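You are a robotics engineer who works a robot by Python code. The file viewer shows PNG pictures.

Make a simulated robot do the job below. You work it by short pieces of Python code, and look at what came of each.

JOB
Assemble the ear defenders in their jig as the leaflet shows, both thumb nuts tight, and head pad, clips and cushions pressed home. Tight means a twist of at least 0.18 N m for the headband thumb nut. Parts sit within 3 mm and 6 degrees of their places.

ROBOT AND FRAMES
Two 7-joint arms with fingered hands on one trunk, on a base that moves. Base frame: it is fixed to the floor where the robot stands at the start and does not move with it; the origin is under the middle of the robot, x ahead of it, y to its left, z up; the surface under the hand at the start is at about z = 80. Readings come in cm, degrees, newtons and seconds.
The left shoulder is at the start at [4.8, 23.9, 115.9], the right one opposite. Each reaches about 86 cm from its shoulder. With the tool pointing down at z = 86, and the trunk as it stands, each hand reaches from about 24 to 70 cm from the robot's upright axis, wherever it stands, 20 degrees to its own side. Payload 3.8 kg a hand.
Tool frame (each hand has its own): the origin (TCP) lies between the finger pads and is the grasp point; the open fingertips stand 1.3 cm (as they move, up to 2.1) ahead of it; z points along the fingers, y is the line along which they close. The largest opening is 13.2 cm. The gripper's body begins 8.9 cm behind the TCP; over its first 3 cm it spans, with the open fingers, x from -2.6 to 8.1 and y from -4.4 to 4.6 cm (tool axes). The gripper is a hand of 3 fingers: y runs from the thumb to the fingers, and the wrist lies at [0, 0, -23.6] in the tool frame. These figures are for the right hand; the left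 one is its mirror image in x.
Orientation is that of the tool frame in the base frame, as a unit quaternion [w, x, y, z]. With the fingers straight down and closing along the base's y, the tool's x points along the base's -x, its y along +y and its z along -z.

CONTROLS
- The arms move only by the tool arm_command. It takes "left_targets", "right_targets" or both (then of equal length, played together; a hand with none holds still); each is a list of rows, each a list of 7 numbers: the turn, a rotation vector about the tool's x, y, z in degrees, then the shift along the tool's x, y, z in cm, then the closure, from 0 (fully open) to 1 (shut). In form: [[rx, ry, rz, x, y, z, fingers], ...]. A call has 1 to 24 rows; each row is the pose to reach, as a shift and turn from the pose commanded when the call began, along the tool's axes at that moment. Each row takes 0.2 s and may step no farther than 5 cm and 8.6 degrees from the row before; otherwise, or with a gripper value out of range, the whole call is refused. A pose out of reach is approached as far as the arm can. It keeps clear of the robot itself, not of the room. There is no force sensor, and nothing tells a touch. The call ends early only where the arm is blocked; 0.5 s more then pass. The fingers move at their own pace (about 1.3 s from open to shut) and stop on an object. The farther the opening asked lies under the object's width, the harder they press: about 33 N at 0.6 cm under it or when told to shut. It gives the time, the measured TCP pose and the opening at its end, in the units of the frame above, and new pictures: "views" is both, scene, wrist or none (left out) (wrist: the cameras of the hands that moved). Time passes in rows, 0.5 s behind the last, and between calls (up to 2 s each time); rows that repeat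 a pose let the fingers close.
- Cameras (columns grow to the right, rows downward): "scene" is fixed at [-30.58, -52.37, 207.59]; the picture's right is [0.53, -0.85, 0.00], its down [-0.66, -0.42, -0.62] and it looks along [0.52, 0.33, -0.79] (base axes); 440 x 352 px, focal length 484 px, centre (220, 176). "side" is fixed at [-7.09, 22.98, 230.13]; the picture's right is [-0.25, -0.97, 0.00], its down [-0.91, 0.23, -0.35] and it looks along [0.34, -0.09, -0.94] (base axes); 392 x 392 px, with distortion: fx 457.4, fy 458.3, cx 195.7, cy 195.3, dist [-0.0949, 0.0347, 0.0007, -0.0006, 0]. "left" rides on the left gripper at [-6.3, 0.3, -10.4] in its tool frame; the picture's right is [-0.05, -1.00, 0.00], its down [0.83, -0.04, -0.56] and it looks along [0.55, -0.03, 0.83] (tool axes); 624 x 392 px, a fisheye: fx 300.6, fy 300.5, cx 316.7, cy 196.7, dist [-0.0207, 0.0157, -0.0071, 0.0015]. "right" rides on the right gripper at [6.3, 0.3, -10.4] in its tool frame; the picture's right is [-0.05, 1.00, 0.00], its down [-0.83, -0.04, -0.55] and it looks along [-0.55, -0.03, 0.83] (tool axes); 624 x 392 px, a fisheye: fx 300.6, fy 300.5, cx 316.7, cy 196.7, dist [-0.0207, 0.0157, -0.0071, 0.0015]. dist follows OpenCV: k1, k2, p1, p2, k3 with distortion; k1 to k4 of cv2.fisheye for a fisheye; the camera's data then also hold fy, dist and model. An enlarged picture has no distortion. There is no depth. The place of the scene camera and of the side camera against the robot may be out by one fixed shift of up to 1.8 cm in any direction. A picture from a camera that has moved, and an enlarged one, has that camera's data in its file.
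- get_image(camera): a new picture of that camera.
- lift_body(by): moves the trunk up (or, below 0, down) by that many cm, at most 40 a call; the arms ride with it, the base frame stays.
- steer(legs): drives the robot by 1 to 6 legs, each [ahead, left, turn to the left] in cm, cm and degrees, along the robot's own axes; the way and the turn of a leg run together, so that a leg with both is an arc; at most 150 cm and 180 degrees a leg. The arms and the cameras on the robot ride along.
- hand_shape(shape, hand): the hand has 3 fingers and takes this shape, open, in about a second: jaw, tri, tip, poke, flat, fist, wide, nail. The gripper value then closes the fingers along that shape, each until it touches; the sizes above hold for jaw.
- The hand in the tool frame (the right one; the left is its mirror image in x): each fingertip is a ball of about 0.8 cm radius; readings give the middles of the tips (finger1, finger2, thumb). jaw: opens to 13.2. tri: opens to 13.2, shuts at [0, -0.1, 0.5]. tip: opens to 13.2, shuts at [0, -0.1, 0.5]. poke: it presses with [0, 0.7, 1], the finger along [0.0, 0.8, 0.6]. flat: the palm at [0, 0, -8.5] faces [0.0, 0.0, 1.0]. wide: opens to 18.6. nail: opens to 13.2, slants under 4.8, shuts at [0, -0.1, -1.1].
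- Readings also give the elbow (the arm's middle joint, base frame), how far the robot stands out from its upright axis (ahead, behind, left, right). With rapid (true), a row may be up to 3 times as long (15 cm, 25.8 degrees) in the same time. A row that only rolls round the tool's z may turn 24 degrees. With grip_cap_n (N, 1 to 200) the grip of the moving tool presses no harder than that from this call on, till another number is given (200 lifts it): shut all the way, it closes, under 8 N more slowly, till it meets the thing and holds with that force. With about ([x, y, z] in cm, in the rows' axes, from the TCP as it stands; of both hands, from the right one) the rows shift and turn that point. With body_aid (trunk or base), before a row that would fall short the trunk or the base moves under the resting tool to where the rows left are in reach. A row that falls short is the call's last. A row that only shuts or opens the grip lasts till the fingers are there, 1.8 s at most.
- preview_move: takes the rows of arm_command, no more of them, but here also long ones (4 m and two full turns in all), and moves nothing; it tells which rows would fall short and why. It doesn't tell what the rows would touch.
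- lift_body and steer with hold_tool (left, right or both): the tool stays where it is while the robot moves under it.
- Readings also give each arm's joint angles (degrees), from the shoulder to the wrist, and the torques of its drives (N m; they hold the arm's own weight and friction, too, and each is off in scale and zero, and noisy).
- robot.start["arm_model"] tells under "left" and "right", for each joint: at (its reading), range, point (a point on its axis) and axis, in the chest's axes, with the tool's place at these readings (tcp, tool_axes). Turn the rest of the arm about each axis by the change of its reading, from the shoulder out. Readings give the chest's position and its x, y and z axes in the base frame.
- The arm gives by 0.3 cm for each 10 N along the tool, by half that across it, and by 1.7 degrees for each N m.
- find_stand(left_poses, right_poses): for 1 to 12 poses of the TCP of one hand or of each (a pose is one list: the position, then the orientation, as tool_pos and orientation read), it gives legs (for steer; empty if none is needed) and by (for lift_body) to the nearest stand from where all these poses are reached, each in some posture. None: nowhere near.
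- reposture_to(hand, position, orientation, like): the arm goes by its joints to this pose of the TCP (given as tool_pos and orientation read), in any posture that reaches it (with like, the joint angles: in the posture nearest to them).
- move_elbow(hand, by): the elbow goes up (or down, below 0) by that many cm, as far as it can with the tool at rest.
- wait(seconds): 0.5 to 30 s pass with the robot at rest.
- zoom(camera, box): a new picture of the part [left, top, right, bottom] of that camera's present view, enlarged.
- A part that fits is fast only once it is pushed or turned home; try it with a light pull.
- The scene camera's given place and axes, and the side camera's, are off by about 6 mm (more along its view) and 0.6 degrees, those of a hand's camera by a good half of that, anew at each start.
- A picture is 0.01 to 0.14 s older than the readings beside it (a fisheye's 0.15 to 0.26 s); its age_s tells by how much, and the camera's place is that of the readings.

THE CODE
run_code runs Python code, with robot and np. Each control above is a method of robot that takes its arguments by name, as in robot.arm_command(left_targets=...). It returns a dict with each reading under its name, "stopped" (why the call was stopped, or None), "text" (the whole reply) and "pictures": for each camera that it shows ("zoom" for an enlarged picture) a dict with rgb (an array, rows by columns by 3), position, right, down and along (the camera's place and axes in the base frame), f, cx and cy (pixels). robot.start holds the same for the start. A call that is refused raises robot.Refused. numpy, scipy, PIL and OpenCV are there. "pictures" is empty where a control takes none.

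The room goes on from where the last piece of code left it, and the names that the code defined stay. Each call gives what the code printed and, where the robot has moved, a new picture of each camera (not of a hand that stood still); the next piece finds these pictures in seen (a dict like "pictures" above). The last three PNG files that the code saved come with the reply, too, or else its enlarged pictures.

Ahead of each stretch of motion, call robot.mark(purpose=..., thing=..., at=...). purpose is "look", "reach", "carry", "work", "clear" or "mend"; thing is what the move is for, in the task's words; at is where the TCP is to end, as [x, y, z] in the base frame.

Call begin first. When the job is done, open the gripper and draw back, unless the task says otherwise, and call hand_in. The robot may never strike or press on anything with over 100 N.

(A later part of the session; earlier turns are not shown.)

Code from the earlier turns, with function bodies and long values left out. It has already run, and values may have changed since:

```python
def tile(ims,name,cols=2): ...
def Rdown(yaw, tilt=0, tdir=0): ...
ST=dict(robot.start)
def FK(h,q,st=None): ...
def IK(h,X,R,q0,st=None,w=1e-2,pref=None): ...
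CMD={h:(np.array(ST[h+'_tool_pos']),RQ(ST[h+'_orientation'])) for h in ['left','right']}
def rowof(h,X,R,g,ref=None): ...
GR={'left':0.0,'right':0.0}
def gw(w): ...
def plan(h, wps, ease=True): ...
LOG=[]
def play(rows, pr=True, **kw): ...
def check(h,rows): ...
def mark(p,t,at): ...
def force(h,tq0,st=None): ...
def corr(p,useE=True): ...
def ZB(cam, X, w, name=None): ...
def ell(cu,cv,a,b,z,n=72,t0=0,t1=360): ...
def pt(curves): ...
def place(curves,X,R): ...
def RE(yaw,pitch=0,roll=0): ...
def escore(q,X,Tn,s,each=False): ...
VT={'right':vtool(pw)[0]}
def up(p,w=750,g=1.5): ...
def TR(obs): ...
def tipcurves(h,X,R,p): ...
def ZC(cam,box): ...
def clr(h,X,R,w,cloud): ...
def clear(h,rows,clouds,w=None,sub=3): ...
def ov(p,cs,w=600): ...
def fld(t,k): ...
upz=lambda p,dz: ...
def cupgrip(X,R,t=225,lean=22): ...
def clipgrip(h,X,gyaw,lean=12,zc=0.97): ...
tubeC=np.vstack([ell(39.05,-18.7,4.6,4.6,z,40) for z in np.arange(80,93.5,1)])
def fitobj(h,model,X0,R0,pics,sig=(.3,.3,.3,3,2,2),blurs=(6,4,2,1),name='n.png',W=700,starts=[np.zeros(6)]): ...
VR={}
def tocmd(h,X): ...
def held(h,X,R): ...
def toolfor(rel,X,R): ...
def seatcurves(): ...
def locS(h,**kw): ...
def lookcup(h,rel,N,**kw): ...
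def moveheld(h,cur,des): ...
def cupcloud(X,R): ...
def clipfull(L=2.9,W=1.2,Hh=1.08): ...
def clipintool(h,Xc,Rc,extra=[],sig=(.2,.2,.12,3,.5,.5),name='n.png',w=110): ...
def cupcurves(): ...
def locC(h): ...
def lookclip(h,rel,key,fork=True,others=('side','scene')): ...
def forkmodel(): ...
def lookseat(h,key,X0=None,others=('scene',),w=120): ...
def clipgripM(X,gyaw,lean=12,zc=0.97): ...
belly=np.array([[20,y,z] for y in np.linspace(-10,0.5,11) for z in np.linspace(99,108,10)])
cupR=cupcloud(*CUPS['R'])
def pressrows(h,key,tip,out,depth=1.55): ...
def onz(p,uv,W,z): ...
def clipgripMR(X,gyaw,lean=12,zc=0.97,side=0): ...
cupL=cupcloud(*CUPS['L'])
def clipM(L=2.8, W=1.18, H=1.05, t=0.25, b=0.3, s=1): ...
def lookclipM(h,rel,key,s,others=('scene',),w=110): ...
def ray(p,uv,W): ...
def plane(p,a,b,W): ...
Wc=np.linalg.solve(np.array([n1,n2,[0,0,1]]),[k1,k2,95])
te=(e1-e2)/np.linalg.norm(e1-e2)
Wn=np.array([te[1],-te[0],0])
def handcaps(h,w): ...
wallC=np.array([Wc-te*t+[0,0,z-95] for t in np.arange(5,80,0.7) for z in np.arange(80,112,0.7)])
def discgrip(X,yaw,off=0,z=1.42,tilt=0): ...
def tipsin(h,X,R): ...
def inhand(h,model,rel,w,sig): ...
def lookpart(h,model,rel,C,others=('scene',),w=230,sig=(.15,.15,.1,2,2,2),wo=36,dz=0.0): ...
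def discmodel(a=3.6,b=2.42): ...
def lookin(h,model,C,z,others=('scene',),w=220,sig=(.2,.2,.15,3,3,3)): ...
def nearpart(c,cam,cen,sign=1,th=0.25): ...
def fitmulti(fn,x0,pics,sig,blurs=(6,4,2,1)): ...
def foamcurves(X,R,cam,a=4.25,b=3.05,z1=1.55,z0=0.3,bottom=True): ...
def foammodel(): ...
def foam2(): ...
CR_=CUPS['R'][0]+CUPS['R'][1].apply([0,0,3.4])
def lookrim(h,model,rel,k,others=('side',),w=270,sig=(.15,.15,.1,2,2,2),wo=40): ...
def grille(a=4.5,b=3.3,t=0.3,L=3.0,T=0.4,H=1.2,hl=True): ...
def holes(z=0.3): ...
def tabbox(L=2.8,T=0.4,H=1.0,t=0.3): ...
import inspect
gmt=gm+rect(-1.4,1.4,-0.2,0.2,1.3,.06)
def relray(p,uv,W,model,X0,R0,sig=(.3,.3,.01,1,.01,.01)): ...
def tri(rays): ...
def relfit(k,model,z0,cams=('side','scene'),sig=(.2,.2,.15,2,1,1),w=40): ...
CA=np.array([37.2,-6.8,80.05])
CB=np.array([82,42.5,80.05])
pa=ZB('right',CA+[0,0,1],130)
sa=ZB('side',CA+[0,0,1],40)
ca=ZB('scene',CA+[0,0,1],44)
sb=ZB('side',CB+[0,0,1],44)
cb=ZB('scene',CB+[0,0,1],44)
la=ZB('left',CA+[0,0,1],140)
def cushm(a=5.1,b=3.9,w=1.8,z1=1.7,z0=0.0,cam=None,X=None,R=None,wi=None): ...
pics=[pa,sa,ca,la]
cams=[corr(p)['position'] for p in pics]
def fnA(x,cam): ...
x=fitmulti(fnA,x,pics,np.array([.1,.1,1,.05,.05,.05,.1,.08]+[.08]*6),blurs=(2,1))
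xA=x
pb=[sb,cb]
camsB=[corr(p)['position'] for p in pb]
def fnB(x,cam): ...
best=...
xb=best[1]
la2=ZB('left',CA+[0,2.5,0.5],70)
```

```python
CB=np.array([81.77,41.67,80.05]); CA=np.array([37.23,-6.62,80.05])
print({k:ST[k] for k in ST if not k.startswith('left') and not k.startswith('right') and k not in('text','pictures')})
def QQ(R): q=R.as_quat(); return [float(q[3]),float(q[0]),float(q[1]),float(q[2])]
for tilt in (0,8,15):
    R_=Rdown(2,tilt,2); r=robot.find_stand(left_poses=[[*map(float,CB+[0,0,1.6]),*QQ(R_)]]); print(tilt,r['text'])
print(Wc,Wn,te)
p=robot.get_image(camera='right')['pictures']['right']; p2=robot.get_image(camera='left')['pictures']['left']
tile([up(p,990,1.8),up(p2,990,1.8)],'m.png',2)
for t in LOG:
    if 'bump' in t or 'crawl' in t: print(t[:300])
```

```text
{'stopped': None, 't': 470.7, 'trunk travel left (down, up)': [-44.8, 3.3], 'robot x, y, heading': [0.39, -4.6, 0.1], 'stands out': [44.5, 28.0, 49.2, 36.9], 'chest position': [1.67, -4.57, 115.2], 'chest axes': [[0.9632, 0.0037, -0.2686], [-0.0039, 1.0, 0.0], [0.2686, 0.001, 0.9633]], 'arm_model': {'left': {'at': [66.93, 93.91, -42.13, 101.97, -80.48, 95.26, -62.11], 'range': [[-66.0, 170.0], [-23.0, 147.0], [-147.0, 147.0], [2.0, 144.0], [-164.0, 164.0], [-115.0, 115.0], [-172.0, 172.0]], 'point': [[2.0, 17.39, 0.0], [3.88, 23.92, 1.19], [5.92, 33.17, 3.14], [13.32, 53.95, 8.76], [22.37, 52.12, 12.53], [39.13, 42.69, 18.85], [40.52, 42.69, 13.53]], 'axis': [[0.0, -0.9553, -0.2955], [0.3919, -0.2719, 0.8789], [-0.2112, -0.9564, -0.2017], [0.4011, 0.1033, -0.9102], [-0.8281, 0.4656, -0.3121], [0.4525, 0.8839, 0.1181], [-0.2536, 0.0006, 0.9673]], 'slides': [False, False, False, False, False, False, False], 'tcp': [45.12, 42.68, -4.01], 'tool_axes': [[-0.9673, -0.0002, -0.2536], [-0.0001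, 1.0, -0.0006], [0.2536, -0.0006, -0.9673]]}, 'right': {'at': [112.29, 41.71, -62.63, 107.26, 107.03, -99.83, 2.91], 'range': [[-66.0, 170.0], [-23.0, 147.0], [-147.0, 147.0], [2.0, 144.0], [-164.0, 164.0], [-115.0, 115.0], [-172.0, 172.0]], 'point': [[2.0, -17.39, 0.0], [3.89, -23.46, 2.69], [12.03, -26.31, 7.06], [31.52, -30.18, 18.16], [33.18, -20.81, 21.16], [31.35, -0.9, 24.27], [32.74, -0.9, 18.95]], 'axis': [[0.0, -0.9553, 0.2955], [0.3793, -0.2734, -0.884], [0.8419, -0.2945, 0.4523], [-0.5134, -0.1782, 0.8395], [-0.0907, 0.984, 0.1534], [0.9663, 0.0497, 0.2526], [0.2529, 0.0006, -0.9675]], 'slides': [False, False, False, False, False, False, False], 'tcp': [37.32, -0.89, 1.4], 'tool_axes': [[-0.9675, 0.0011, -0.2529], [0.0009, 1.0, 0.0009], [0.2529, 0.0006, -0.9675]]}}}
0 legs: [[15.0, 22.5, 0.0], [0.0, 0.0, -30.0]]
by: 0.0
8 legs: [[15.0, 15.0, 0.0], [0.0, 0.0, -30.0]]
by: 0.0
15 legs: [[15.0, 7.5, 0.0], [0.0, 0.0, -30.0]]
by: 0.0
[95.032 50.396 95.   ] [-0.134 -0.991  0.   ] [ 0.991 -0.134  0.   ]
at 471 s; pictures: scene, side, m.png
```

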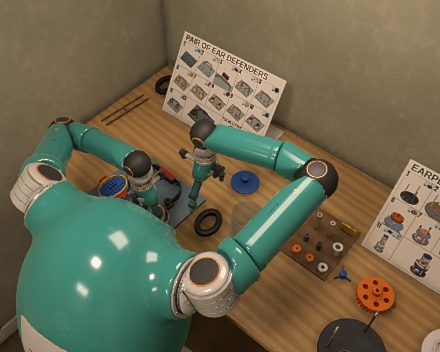

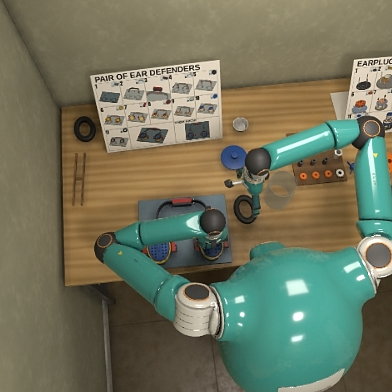

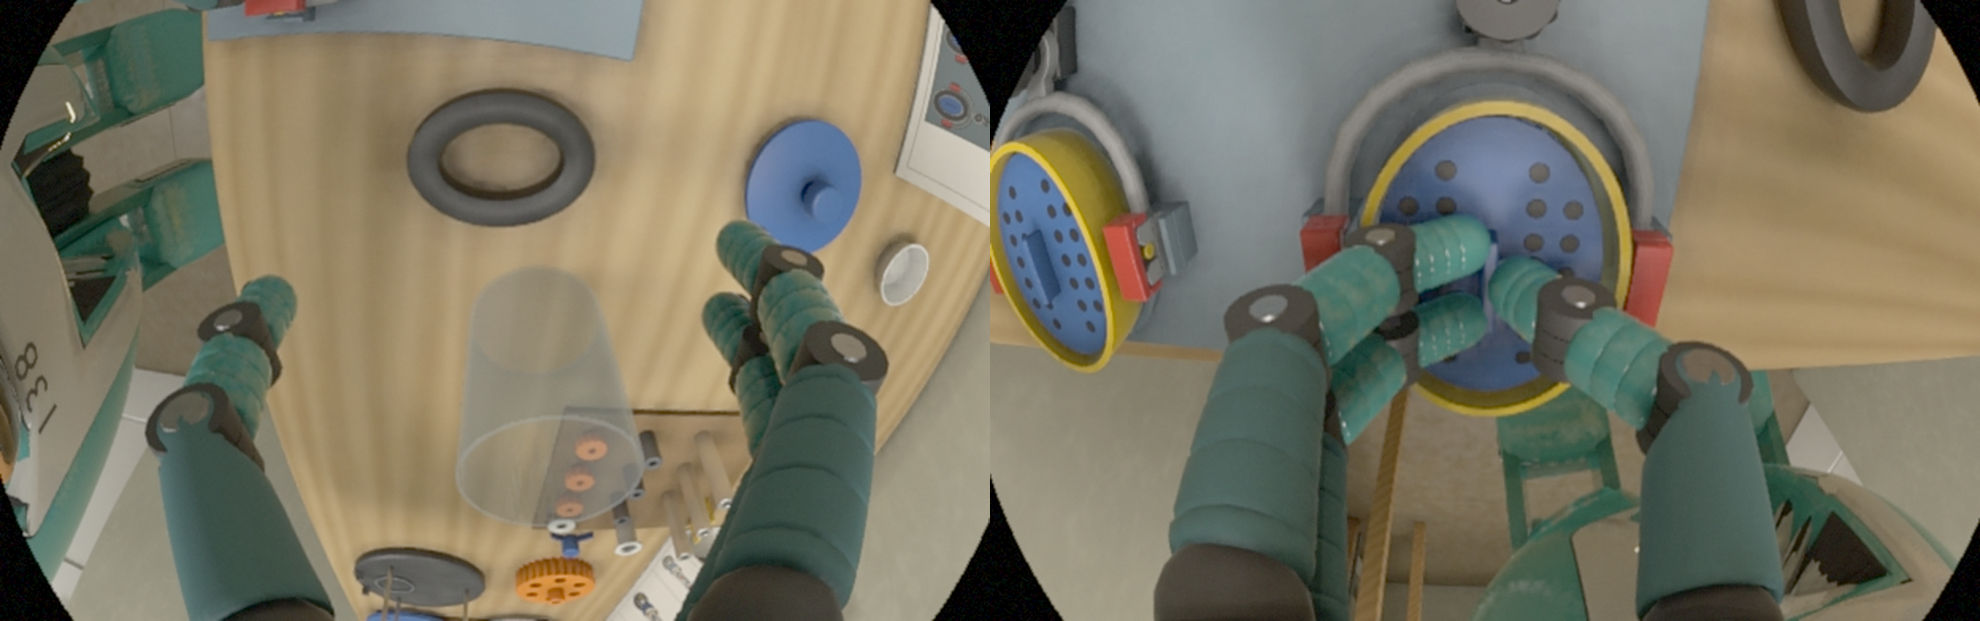

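```python
zl=ZC('left',[290,250,624,392]); zr=ZC('right',[0,0,170,392]); zr2=ZC('right',[0,60,150,260])
tile([up(zl,1300,2.0)],'m.png',1); tile([up(zr,500,2.0),up(zr2,860,2.0)],'n.png',2)
print(zl['rgb'].shape,zr['rgb'].shape,zr2['rgb'].shape)
for i,t in enumerate(LOG):
    if 'robot x, y, heading' in t and i>0:
        import re
        m=re.search(r'robot x, y, heading[^\[]*\[([^\]]*)\]',t); m0=re.search(r'robot x, y, heading[^\[]*\[([^\]]*)\]',LOG[i-1])
        if m and m0:
            a=np.array(eval(m.group(1))); b=np.array(eval(m0.group(1)))
            if np.abs(a-b).max()>1: print(i,b,a,LOG[i-1][:60].replace('\n','|'),'->',t[:100].replace('\n','|'))
```

```text
(624, 624, 3) (624, 624, 3) (624, 624, 3)
14 [0.22 0.05 0.1 ] [ 7.98 -3.74  0.3 ] t: 25.1|left_tool_pos: [43.82, 18.0, 99.77]|left_orientation -> t: 26.8|left_tool_pos: [52.04, 13.97, 99.9]|left_orientation: [0.001, -0.385, 0.923, 0.0]|left_gripp
23 [ 8.   -3.75  0.3 ] [ 0.23 -4.77  0.4 ] t: 45.6|left_tool_pos: [60.02, 20.96, 91.64]|left_orientatio -> t: 47.3|left_tool_pos: [51.97, 20.48, 91.8]|left_orientation: [-0.002, 0.071, 0.998, -0.001]|left_gr
163 [ 0.2  -4.78  0.4 ] [ 7.47 -4.65  0.  ] t: 373.5|left_tool_pos: [59.25, 45.14, 87.97]|left_orientati -> t: 375.2|left_tool_pos: [67.08, 45.03, 87.94]|left_orientation: [0.001, 0.128, 0.992, 0.001]|left_gr
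171 [ 7.5  -4.65  0.  ] [ 0.41 -4.6   0.1 ] t: 392.6|left_tool_pos: [63.95, 42.64, 88.93]|left_orientati -> t: 394.2|left_tool_pos: [56.74, 42.67, 88.89]|left_orientation: [-0.001, 0.128, 0.992, 0.001]|left_g
at 471 s; pictures: m.png, n.png
```

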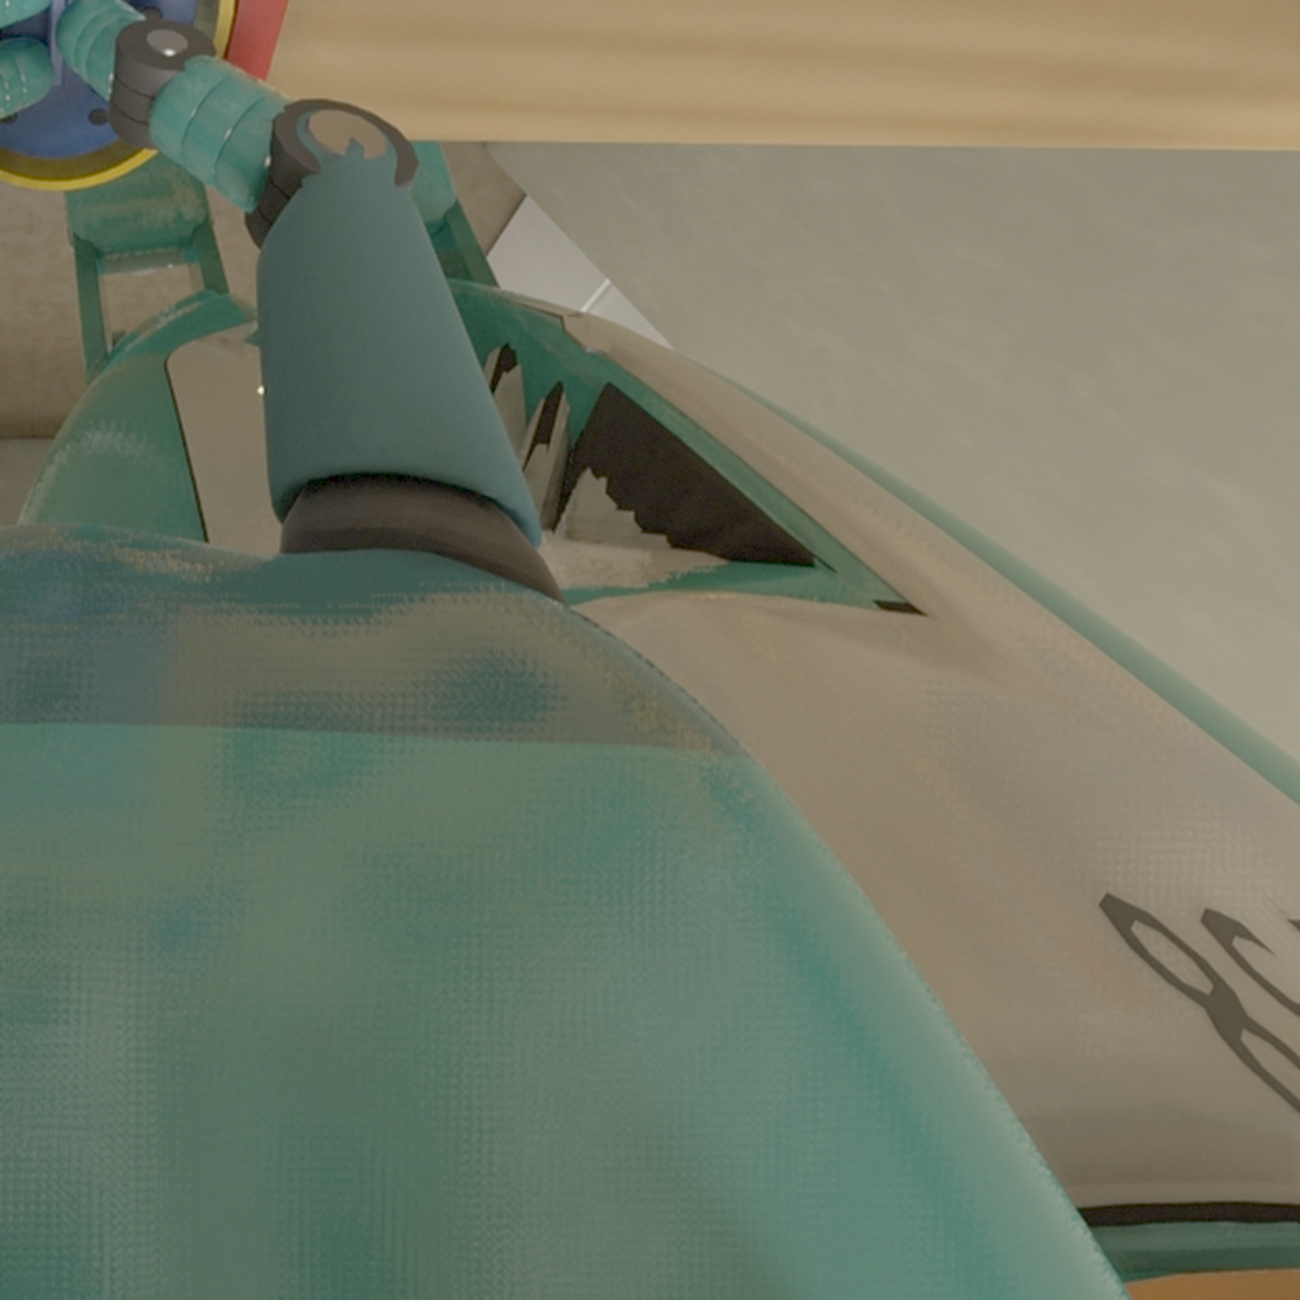

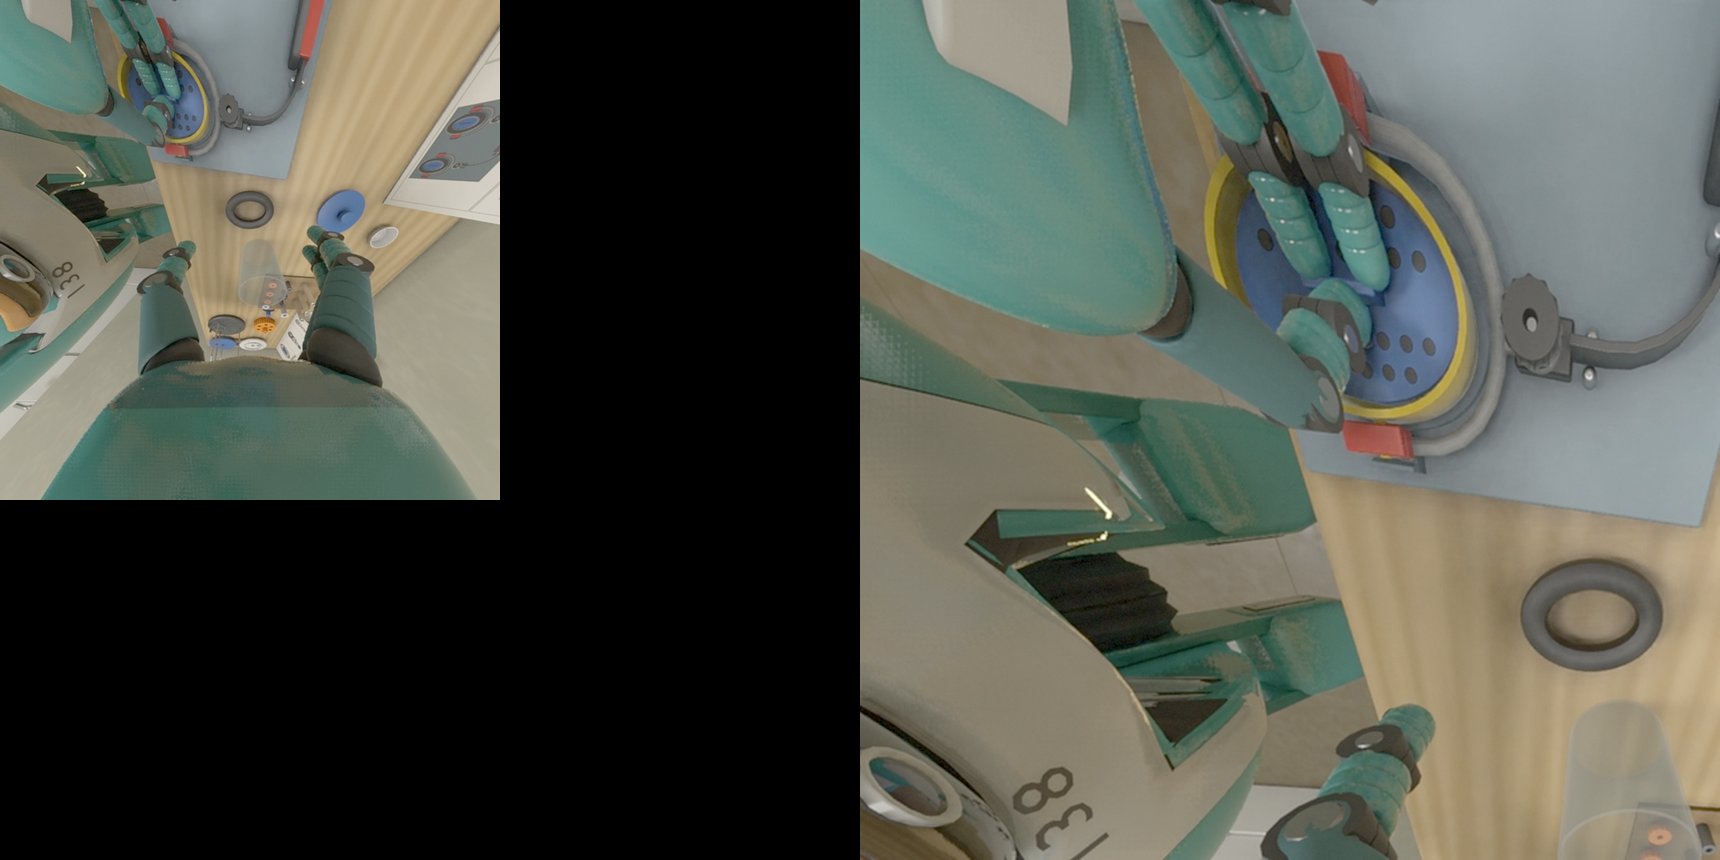

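```python
zr3=ZC('right',[0,40,110,150]); zl3=ZC('left',[300,290,440,392])
print(TR([(zl,(930,612),1300),(zr2,(313,768),860)]))
print(TR([(zl,(1105,897),1300),(zr2,(200,768),860)]))
print(TR([(zl,(610,384),1300),(zr2,(367,700),860)]))
for uv in [(560,145),(1290,150)]: print('edge',onz(zl,uv,1300,80.05))
# silhouette rays of the lower trunk, cut at table height
for uv in [(20,520),(95,380),(210,292),(455,280),(600,320),(680,355),(900,485)]:
    o,d=ray(zl,uv,1300); print('L',uv,[np.round(o+d*(z-o[2])/d[2],1) for z in (85,80,75,70)])
for uv in [(0,290),(140,380),(300,520),(385,650),(405,720),(380,820)]:
    o,d=ray(zr2,uv,860); print('R',uv,[np.round(o+d*(z-o[2])/d[2],1) for z in (85,80,75,70)])
zw=ZC('left',[150,200,470,392]); tile([up(zw,990,2.0),up(ZC('right',[0,20,120,200]),990,2.0)],'m.png',2)
```

```text
(array([ 13.982, -10.791,  92.121]), [0.02, 0.05])
(array([15.701, -7.704, 95.919]), [0.02, 0.04])
(array([ 11.196, -10.1  ,  85.297]), [0.05, 0.09])
edge [17.919 -9.776 80.05 ]
edge [ 14.253 -38.722  80.05 ]
L (20, 520) [array([ 1.9, 12.6, 85. ]), array([-12.5,  14.8,  80. ]), array([-26.8,  16.9,  75. ]), array([-41.2,  19.1,  70. ])]
L (95, 380) [array([13.4,  8.3, 85. ]), array([ 4.1,  8.6, 80. ]), array([-5.1,  8.9, 75. ]), array([-14.4,   9.1,  70. ])]
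L (210, 292) [array([17.9,  4.4, 85. ]), array([10.7,  2.9, 80. ]), array([ 3.4,  1.5, 75. ]), array([-3.8,  0. , 70. ])]
L (455, 280) [array([17.5, -3.1, 85. ]), array([10.1, -8. , 80. ]), array([  2.7, -12.8,  75. ]), array([ -4.7, -17.7,  70. ])]
L (600, 320) [array([14.7, -8.6, 85. ]), array([  6.1, -15.9,  80. ]), array([ -2.6, -23.2,  75. ]), array([-11.2, -30.5,  70. ])]
L (680, 355) [array([ 12.2, -12.3,  85. ]), array([  2.4, -21.3,  80. ]), array([ -7.4, -30.3,  75. ]), array([-17.2, -39.2,  70. ])]
L (900, 485) [array([ -0.6, -28. ,  85. ]), array([-16.1, -44. ,  80. ]), array([-31.6, -60. ,  75. ]), array([-47.1, -75.9,  70. ])]
R (0, 290) [array([ 8.1,  8.9, 85. ]), array([ 1.3, 10.8, 80. ]), array([-5.5, 12.8, 75. ]), array([-12.3,  14.8,  70. ])]
R (140, 380) [array([11.2,  6.1, 85. ]), array([ 5.1,  7.4, 80. ]), array([-1. ,  8.8, 75. ]), array([-7.2, 10.1, 70. ])]
R (300, 520) [array([14.4,  0.6, 85. ]), array([ 9. ,  0.6, 80. ]), array([ 3.6,  0.7, 75. ]), array([-1.8,  0.8, 70. ])]
R (385, 650) [array([14.5, -6.7, 85. ]), array([ 9.2, -8.3, 80. ]), array([ 3.8, -9.9, 75. ]), array([ -1.5, -11.5,  70. ])]
R (405, 720) [array([ 12.7, -12. ,  85. ]), array([  6.9, -14.9,  80. ]), array([  1.1, -17.7,  75. ]), array([ -4.6, -20.6,  70. ])]
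R (380, 820) [array([  4.1, -22.5,  85. ]), array([ -3.7, -27.8,  80. ]), array([-11.4, -33. ,  75. ]), array([-19.2, -38.3,  70. ])]
at 471 s; pictures: m.png
```

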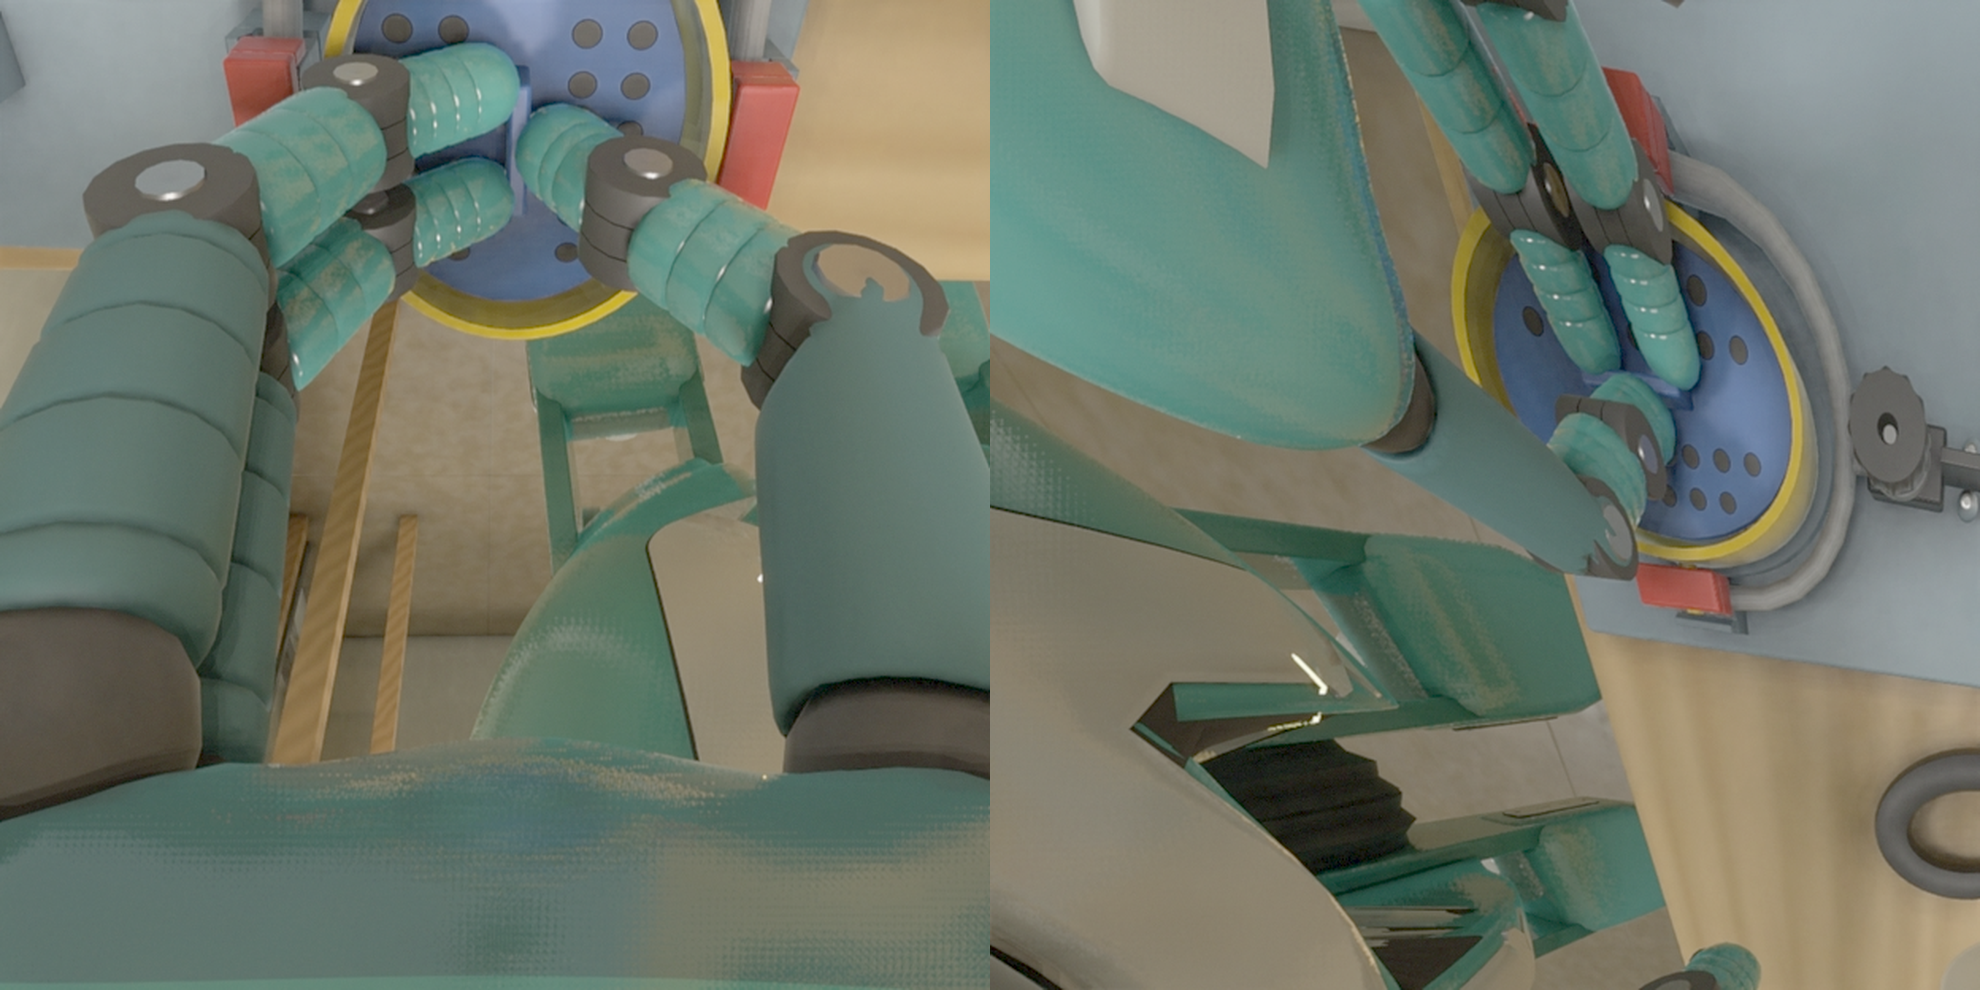

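```python
X0,R0=CMD['left']
pre=[(X0,R0,gw(1.6)),(X0,R0,gw(1.6))]
sv=(CMD['left'],GR['left']); GR['left']=gw(1.6)
rl=plan('left',[(X0+[0.6,0.5,3.8],None,None,3.0,2),([34,18,91.5],Rdown(-2),None,4.4,5),([42,36,95],Rdown(20),None,4.4)])
CMD['left'],GR['left']=sv
XA_=np.array([37.3,-6.72,80.05+1.95])
rr=plan('right',[(XA_+[0,0,3.5],Rdown(-91.5),None,3.2,2),(XA_,None,None,1.6)])
rr=[(*CMD['right'],GR['right'])]*2+rr
print(len(rl),len(rr),GR['right'])
check('left',pre+rl); check('right',rr)
clear('right',rr,{'tube':tubeC,'belly':belly,'cupR':cupR},w=11.6); clear('left',rl,{'cupL':cupL,'belly':belly,'wall':wallC},w=1.6)
print(robot.preview_move(right_targets=[rowof('right',XA_,Rdown(-91.5),0.12),rowof('right',XA_+[0,0,6],Rdown(-91.5),0.12),rowof('right',CR_+[0,0,4],Rdown(-99.2),0.12),rowof('right',CR_+[0,0,0.5],Rdown(-99.2),0.12)])['text'])
```

```text
10 9 0.12121212121212122
12 rows; every row is in reach
9 rows; every row is in reach
{'tube': (np.float64(2.21), 'cap', 18, 'row', 9.0), 'belly': (np.float64(9.36), 'cap', 13, 'row', 3.3), 'cupR': (np.float64(9.84), 'cap', 13, 'row', 9.0)}
{'cupL': (np.float64(5.44), 'cap', 0, 'row', 4.7), 'belly': (np.float64(7.18), 'cap', 15, 'row', 0.3), 'wall': (np.float64(15.9), 'cap', 8, 'row', 10.0)}
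right hand would fall short: row 3, 4 (row 3: the arm would meet the other arm; short by 7.5 cm and 3.0 degrees; the last pose is in reach with the trunk moved by -15.0 cm; with body_aid the robot looks for a place from which the rows are in reach)
right fingertips at the last pose, as now bent (base frame): [[34.3, 8.2, 84.7], [33.8, 5.9, 84.8], [20.9, 9.2, 84.9]]
at 471 s; pictures: scene, side
```

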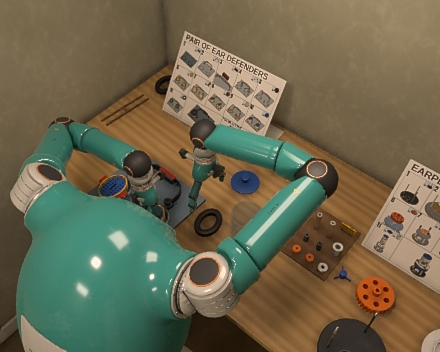

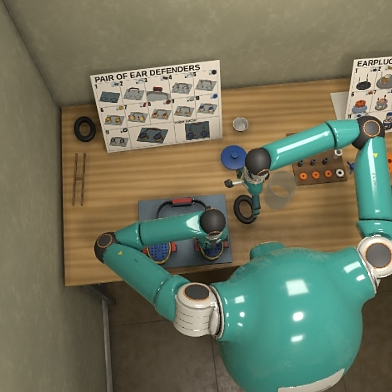

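```python
mark('clear','second grille, set in the right cup',[28.6,8.7,89.4])
r=play({'left':pre+rl[:2]},pr=False)
mark('reach','first cushion',XA_)
r=play({'left':rl[2:],'right':rr[2:]})
cm_=[ell(0,0,5.02,3.82,1.9,160),ell(0,0,3.41,2.21,1.9,120)]
p=ZB('right',CA+[0,0,1.9],330)
X,R=fitobj('right',cm_,CA,RE(-1.5),[p],sig=(.25,.25,.15,2,1,1),name=None); tipsin('right',X,R)
a,_=relfit('R',gmt,-0.9,cams=('side',),sig=(.2,.2,.01,2,.1,.1))
tile([ov(p,place(cm_,X,R)+tipcurves('right',VT['right'],VR['right'],p),800),a[0],up(ZB('scene',CA+[0,0,2],50),650)],'m.png',3)
```

```text
t=474.7 left at [42.15 36.09 94.93] d=[ 0.15  0.09 -0.07] dR=[-0.491  0.146 -0.303] w=1.63 elbow=[15.31, 50.02, 118.67] v=30.7
   q=[57.1, 93.8, -37.8, 109.4, -83.2, 89.1, -37.5] tq=[8.0, 10.63, 6.82, -0.33, -0.05, -0.04, -0.11]
   tips=[[-1.2, 1.54, 0.5], [1.15, 1.6, 0.54], [0.0, -1.62, 0.42]]
t=474.7 right at [37.31 -6.77 81.99] d=[ 0.01 -0.05 -0.01] dR=[-0.002 -0.162  0.041] w=11.65 elbow=[37.75, -35.24, 114.24] v=-49.6
   q=[97.3, 38.3, -89.6, 113.1, 80.5, -74.1, 98.5] tq=[15.51, 4.68, 4.41, 1.8, 0.16, 0.04, -0.1]
   tips=[[1.24, 6.55, 0.54], [-1.22, 6.44, 0.45], [-0.06, -6.83, 0.45]]
score 715 at [37.296 -6.955 80.268] J [  1.827 -21.804  80.268] ypr [-1.007  0.037  0.237]
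  in tool [0.053 0.14  1.965] tool vs cmd [-0.147 -0.284  0.232]
  tips [array([6.42, 1.15, 1.43]), array([ 6.29, -1.31,  1.53]), array([-6.97, -0.06,  1.51])]
score 1195 at [27.612  8.111 84.81 ] J [-10.246  -8.574  84.81 ] ypr [-9.276 -0.981  0.329]
score 1679 at [27.704  8.204 83.908] J [-10.17   -8.467  83.908] ypr [-7.956 -0.958  0.375]
off [ 0.081  0.117 -0.902] [1.193 0.031 0.07 ]
at 475 s; pictures: scene, right, left, side
```

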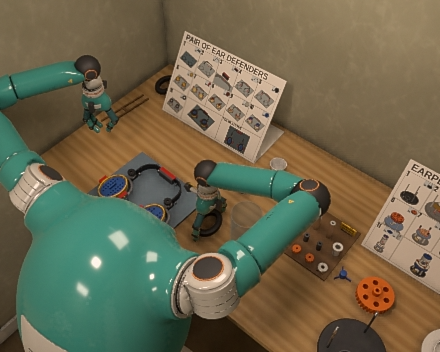

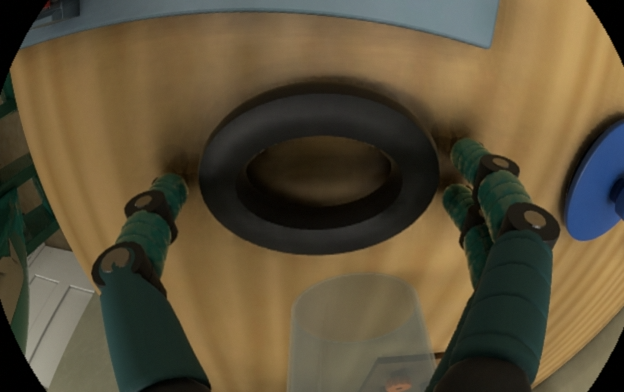

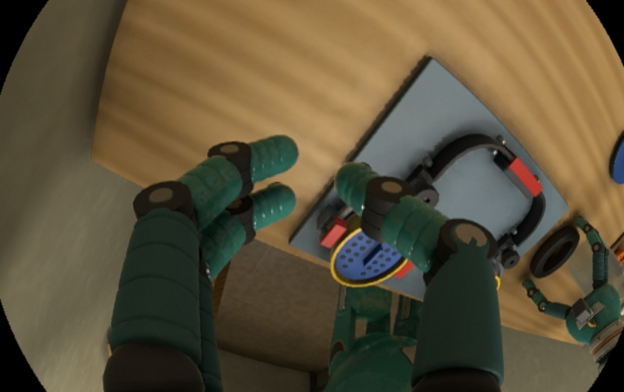

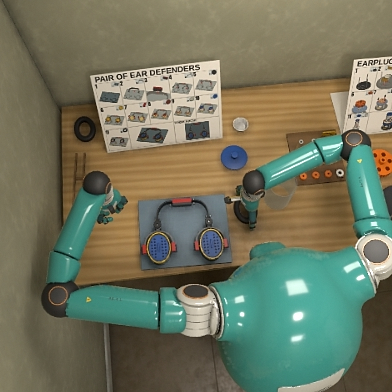

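```python
tile([ov(p,place(cm_,X,R)+tipcurves('right',VT['right'],VR['right'],p),650),a[0],up(ZB('scene',CA+[0,0,2],50),650)],'m.png',3)
print(robot.preview_move(right_targets=[rowof('right',XA_+[0,0,6],Rdown(-91.5),0.12),rowof('right',CR_+[0,0,4],Rdown(-99.2),0.12),rowof('right',CR_+[0,0,0.0],Rdown(-99.2),0.12)])['text'])
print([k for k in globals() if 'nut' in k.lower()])
```

```text
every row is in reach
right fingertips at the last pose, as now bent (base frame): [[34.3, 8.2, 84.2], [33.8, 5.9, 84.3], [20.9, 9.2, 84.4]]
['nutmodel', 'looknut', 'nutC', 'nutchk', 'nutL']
at 475 s; pictures: scene, side, m.png
```

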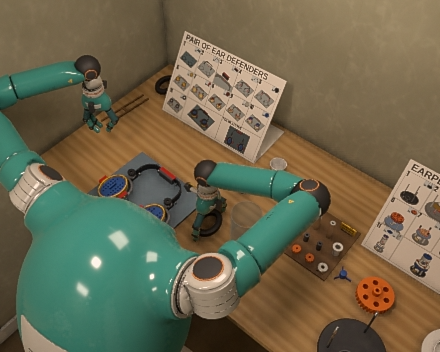

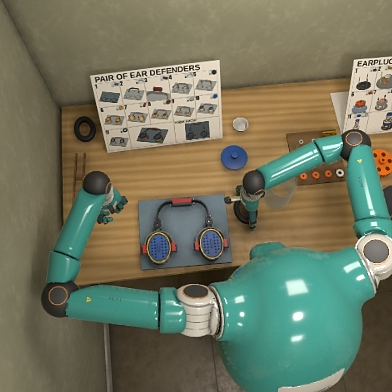

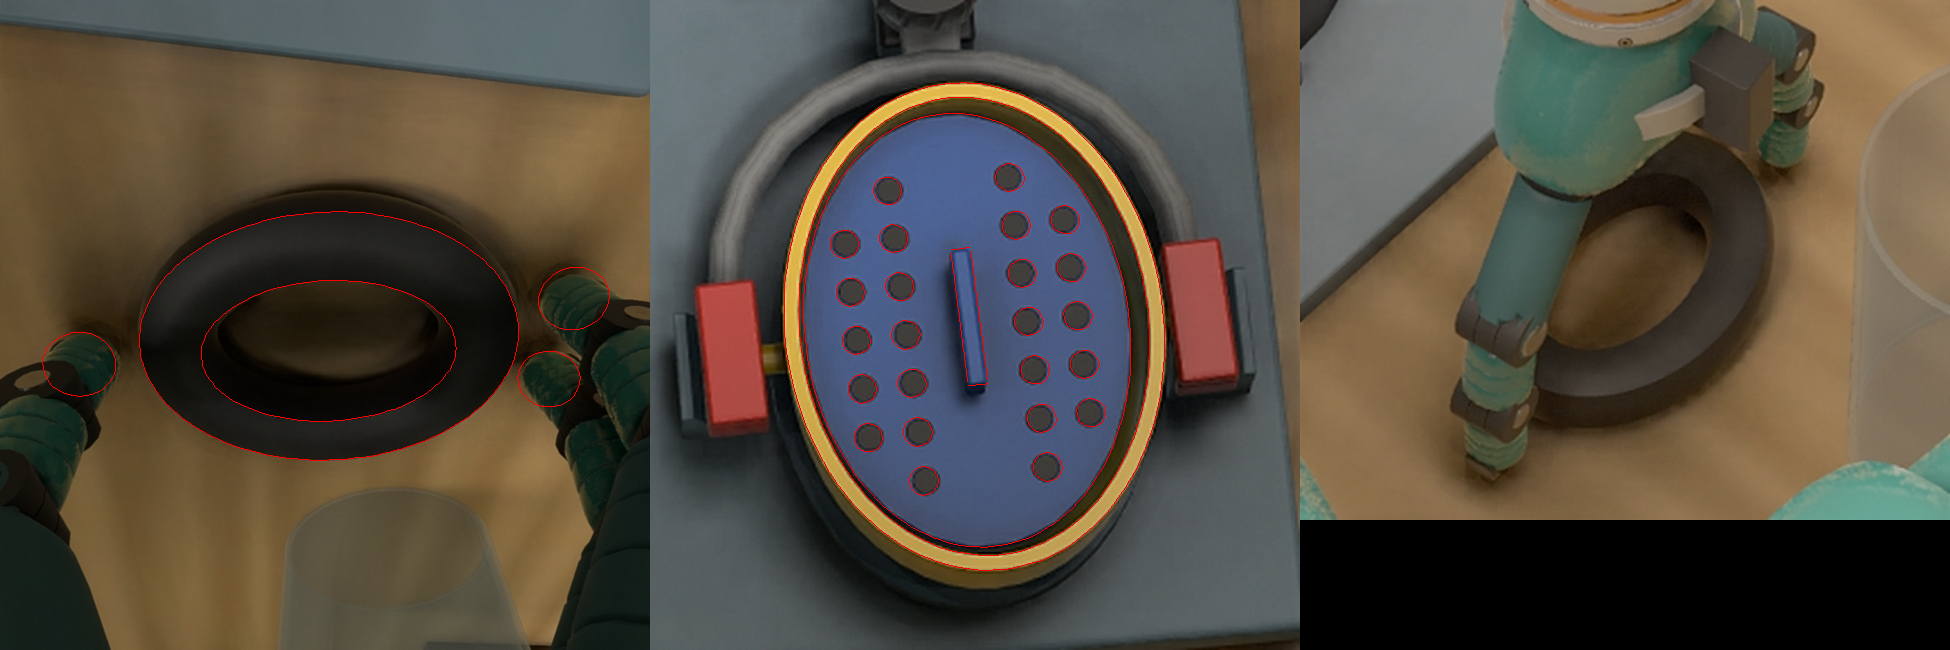

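```python
X0,R0=CMD['right']; tq0=list(ST['right_joint torques']); CAv=X.copy(); RAv=R
Xg=X0+[0.1,0.03,-0.22]; Rg=Rdown(-91.2)
r=play({'right':[(Xg,Rg,gw(10.6)),(Xg,Rg,gw(8.6)),(Xg,Rg,gw(8.6)),(Xg,Rg,gw(8.6))]},grip_cap_n=30); print(force('right',tq0))
p=ZB('right',CAv+[0,0,1.9],330)
X,R=fitobj('right',cm_,CAv,RAv,[p],sig=(.25,.25,.15,2,1,1),name=None); tipsin('right',X,R)
tile([ov(p,place(cm_,X,R)+tipcurves('right',VT['right'],VR['right'],p),950),up(ZB('scene',CA+[0,0,2],50),950)],'m.png',2)
```

```text
t=476.2 right at [37.37 -6.81 81.83] d=[-0.03 -0.12  0.05] dR=[ 0.     0.    -0.259] w=9.17 elbow=[37.7, -35.37, 114.08] v=-49.7
   q=[97.2, 38.1, -89.6, 112.6, 80.6, -74.0, 98.1] tq=[14.79, 3.86, 4.36, 1.85, -0.04, 0.13, -0.02]
   tips=[[1.18, 5.38, 0.59], [-1.24, 5.34, 0.58], [0.05, -5.63, 0.52]]
[-0.02  -1.225  2.288  0.136  0.168  0.068]
score 669 at [37.37  -6.796 80.214] J [  1.874 -21.634  80.214] ypr [-1.776 -0.266  0.149]
  in tool [0.037 0.042 1.837] tool vs cmd [-0.072 -0.141  0.271]
  tips [array([5.34, 1.19, 1.22]), array([ 5.31, -1.23,  1.23]), array([-5.67, -0.02,  1.34])]
at 476 s; pictures: scene, right, side, m.png
```

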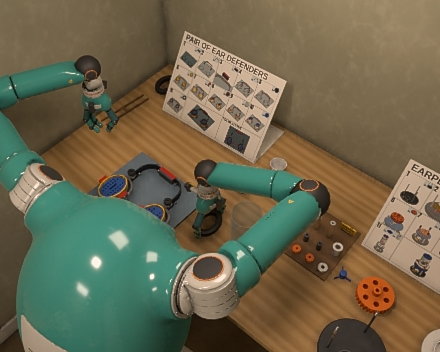

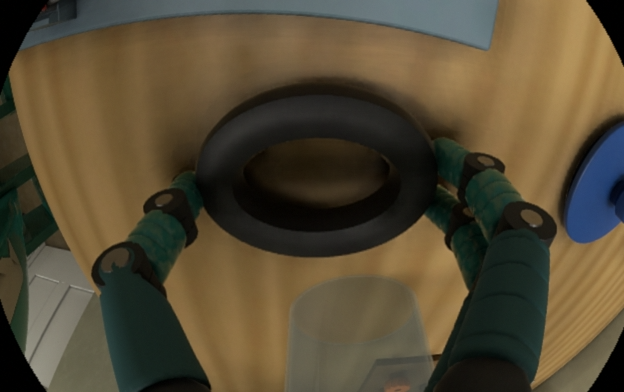

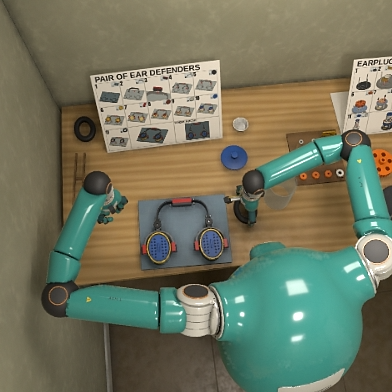

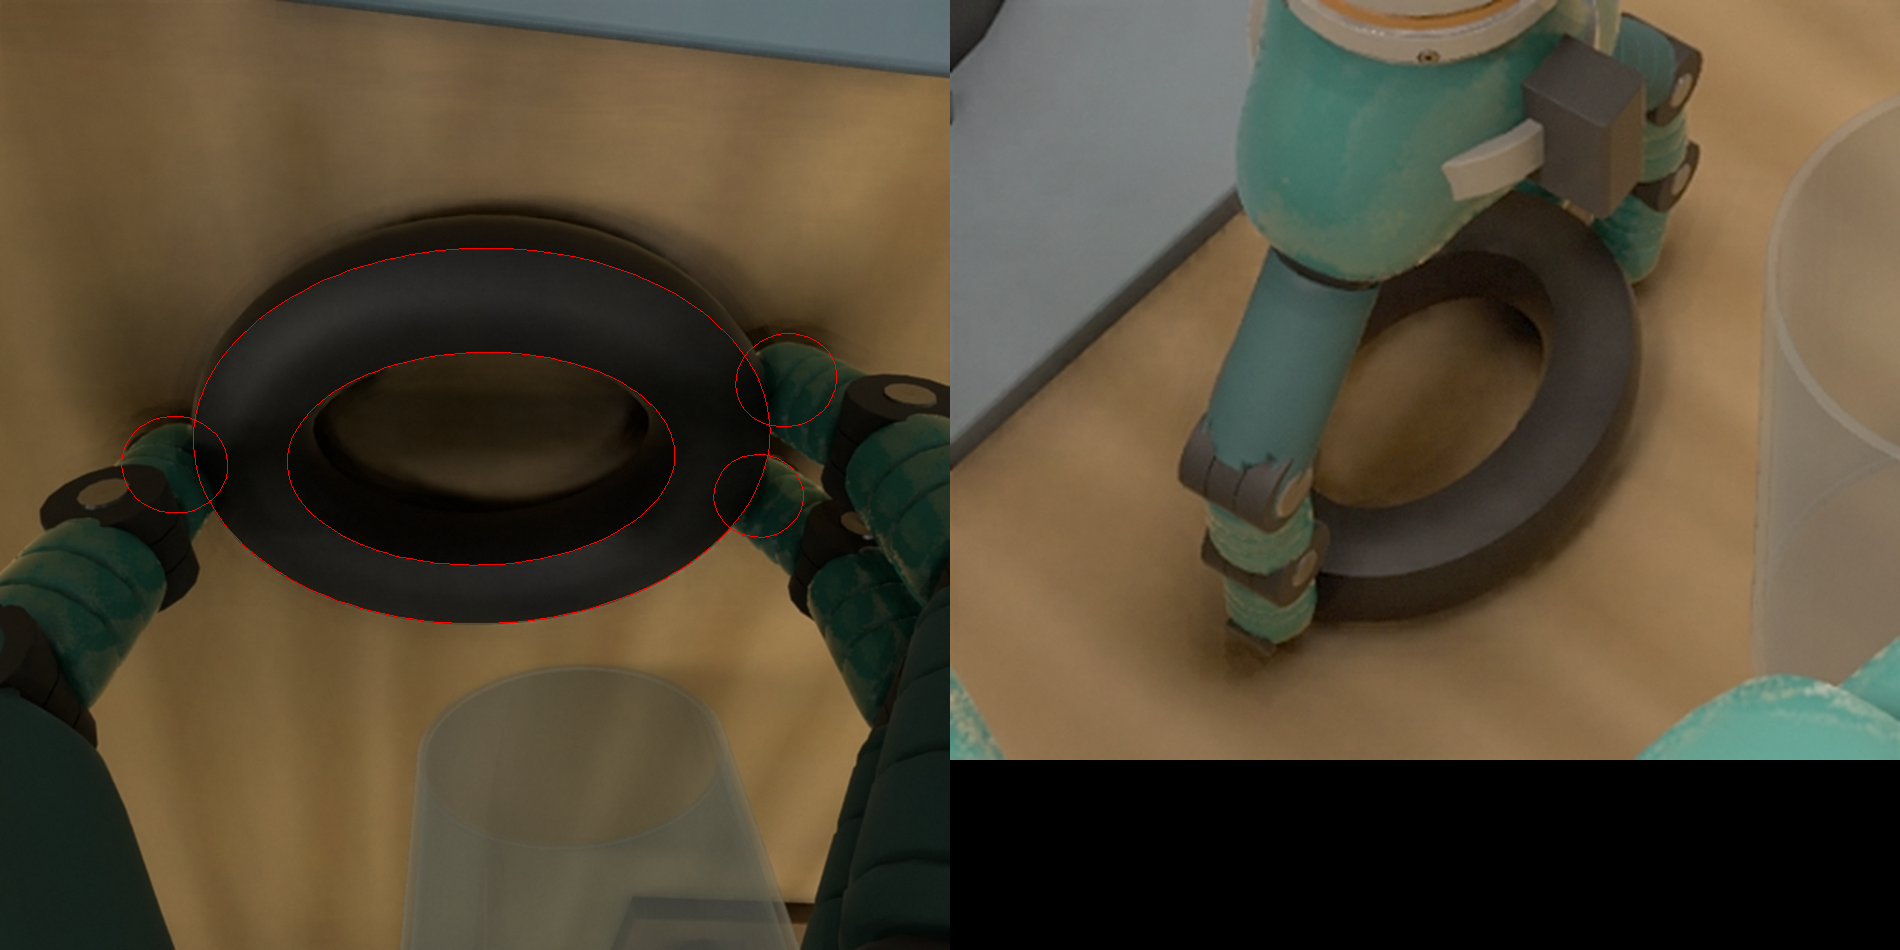

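```python
X0,R0=CMD['right']; rel=held('right',X,R)
Xt,Rt=toolfor(rel,CR_+[0,0,0.55],RE(-9.3,-0.6,0.3)); Xt=Xt+[0.05,0.1,-0.15]
print(Xt,Rt.as_euler('ZYX',degrees=True))
g=gw(8.2)
rows=plan('right',[(X0+[-0.8,1.0,6.6],None,g,3.0,3),(Xt+[0.6,-1.0,1.7],Rt,None,4.0,1.2),(Xt,Rt,None,2.0)])
for r_ in rows: print(np.round(r_[0],1))
clear('right',rows,{'tube':tubeC,'belly':belly,'cupR':cupR},w=9.2)
if check('right',rows):
    mark('carry','first cushion onto the right cup',CR_+[0,0,1.5])
    r=play({'right':rows})
    X,R=lookrim('right',cm_,rel,'R',others=('scene','side'),w=340,sig=(.1,.1,.1,1.5,1,1))
```

```text
[27.597  8.169 87.046] [ 81.121  -0.143 179.68 ]
[37.2 -6.4 83.5]
[36.8 -5.9 86.3]
[35.5 -4.  88.3]
[33.4 -0.8 88.5]
[31.3  2.4 88.6]
[29.2  5.6 88.7]
[27.9  7.7 87.8]
[27.6  8.2 87. ]
{'tube': (np.float64(2.39), 'cap', 18, 'row', 0.3), 'belly': (np.float64(6.26), 'cap', 15, 'row', 6.0), 'cupR': (np.float64(0.92), 'cap', 5, 'row', 8.0)}
8 rows; every row is in reach
t=478.2 right at [27.36  8.02 87.03] d=[-0.237 -0.149 -0.016] dR=[-0.179  0.264 -0.043] w=9.13 elbow=[37.27, -19.63, 116.47] v=-34.3
   q=[107.9, 12.1, -84.2, 105.1, 87.2, -79.5, 124.7] tq=[14.05, 4.81, 4.76, 0.72, -0.01, 0.16, -0.07]
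   tips=[[1.18, 5.38, 0.59], [-1.24, 5.34, 0.58], [0.05, -5.63, 0.52]]
cam fit [ 0.044  0.122 -0.042  0.18  -0.314 -0.004] score 2094 tool [27.501  8.002 87.369] vs cmd [-0.096 -0.167  0.323] [ 0.162  0.481 -0.207]
score 669 at [27.566  8.075 85.54 ] J [-10.285  -8.617  85.54 ] ypr [-9.408 -0.347  0.657]
  in tool [0.075 0.058 1.829] tool vs cmd [-0.096 -0.167  0.323]
off cup [-0.034 -0.033  0.73 ] ypr in cup [-0.262  0.634  0.327]
tips J-cup [array([5.28, 1.12, 1.96]), array([ 5.26, -1.3 ,  1.96]), array([-5.72, -0.12,  2.06])]
at 478 s; pictures: scene, right, side, m.png
```

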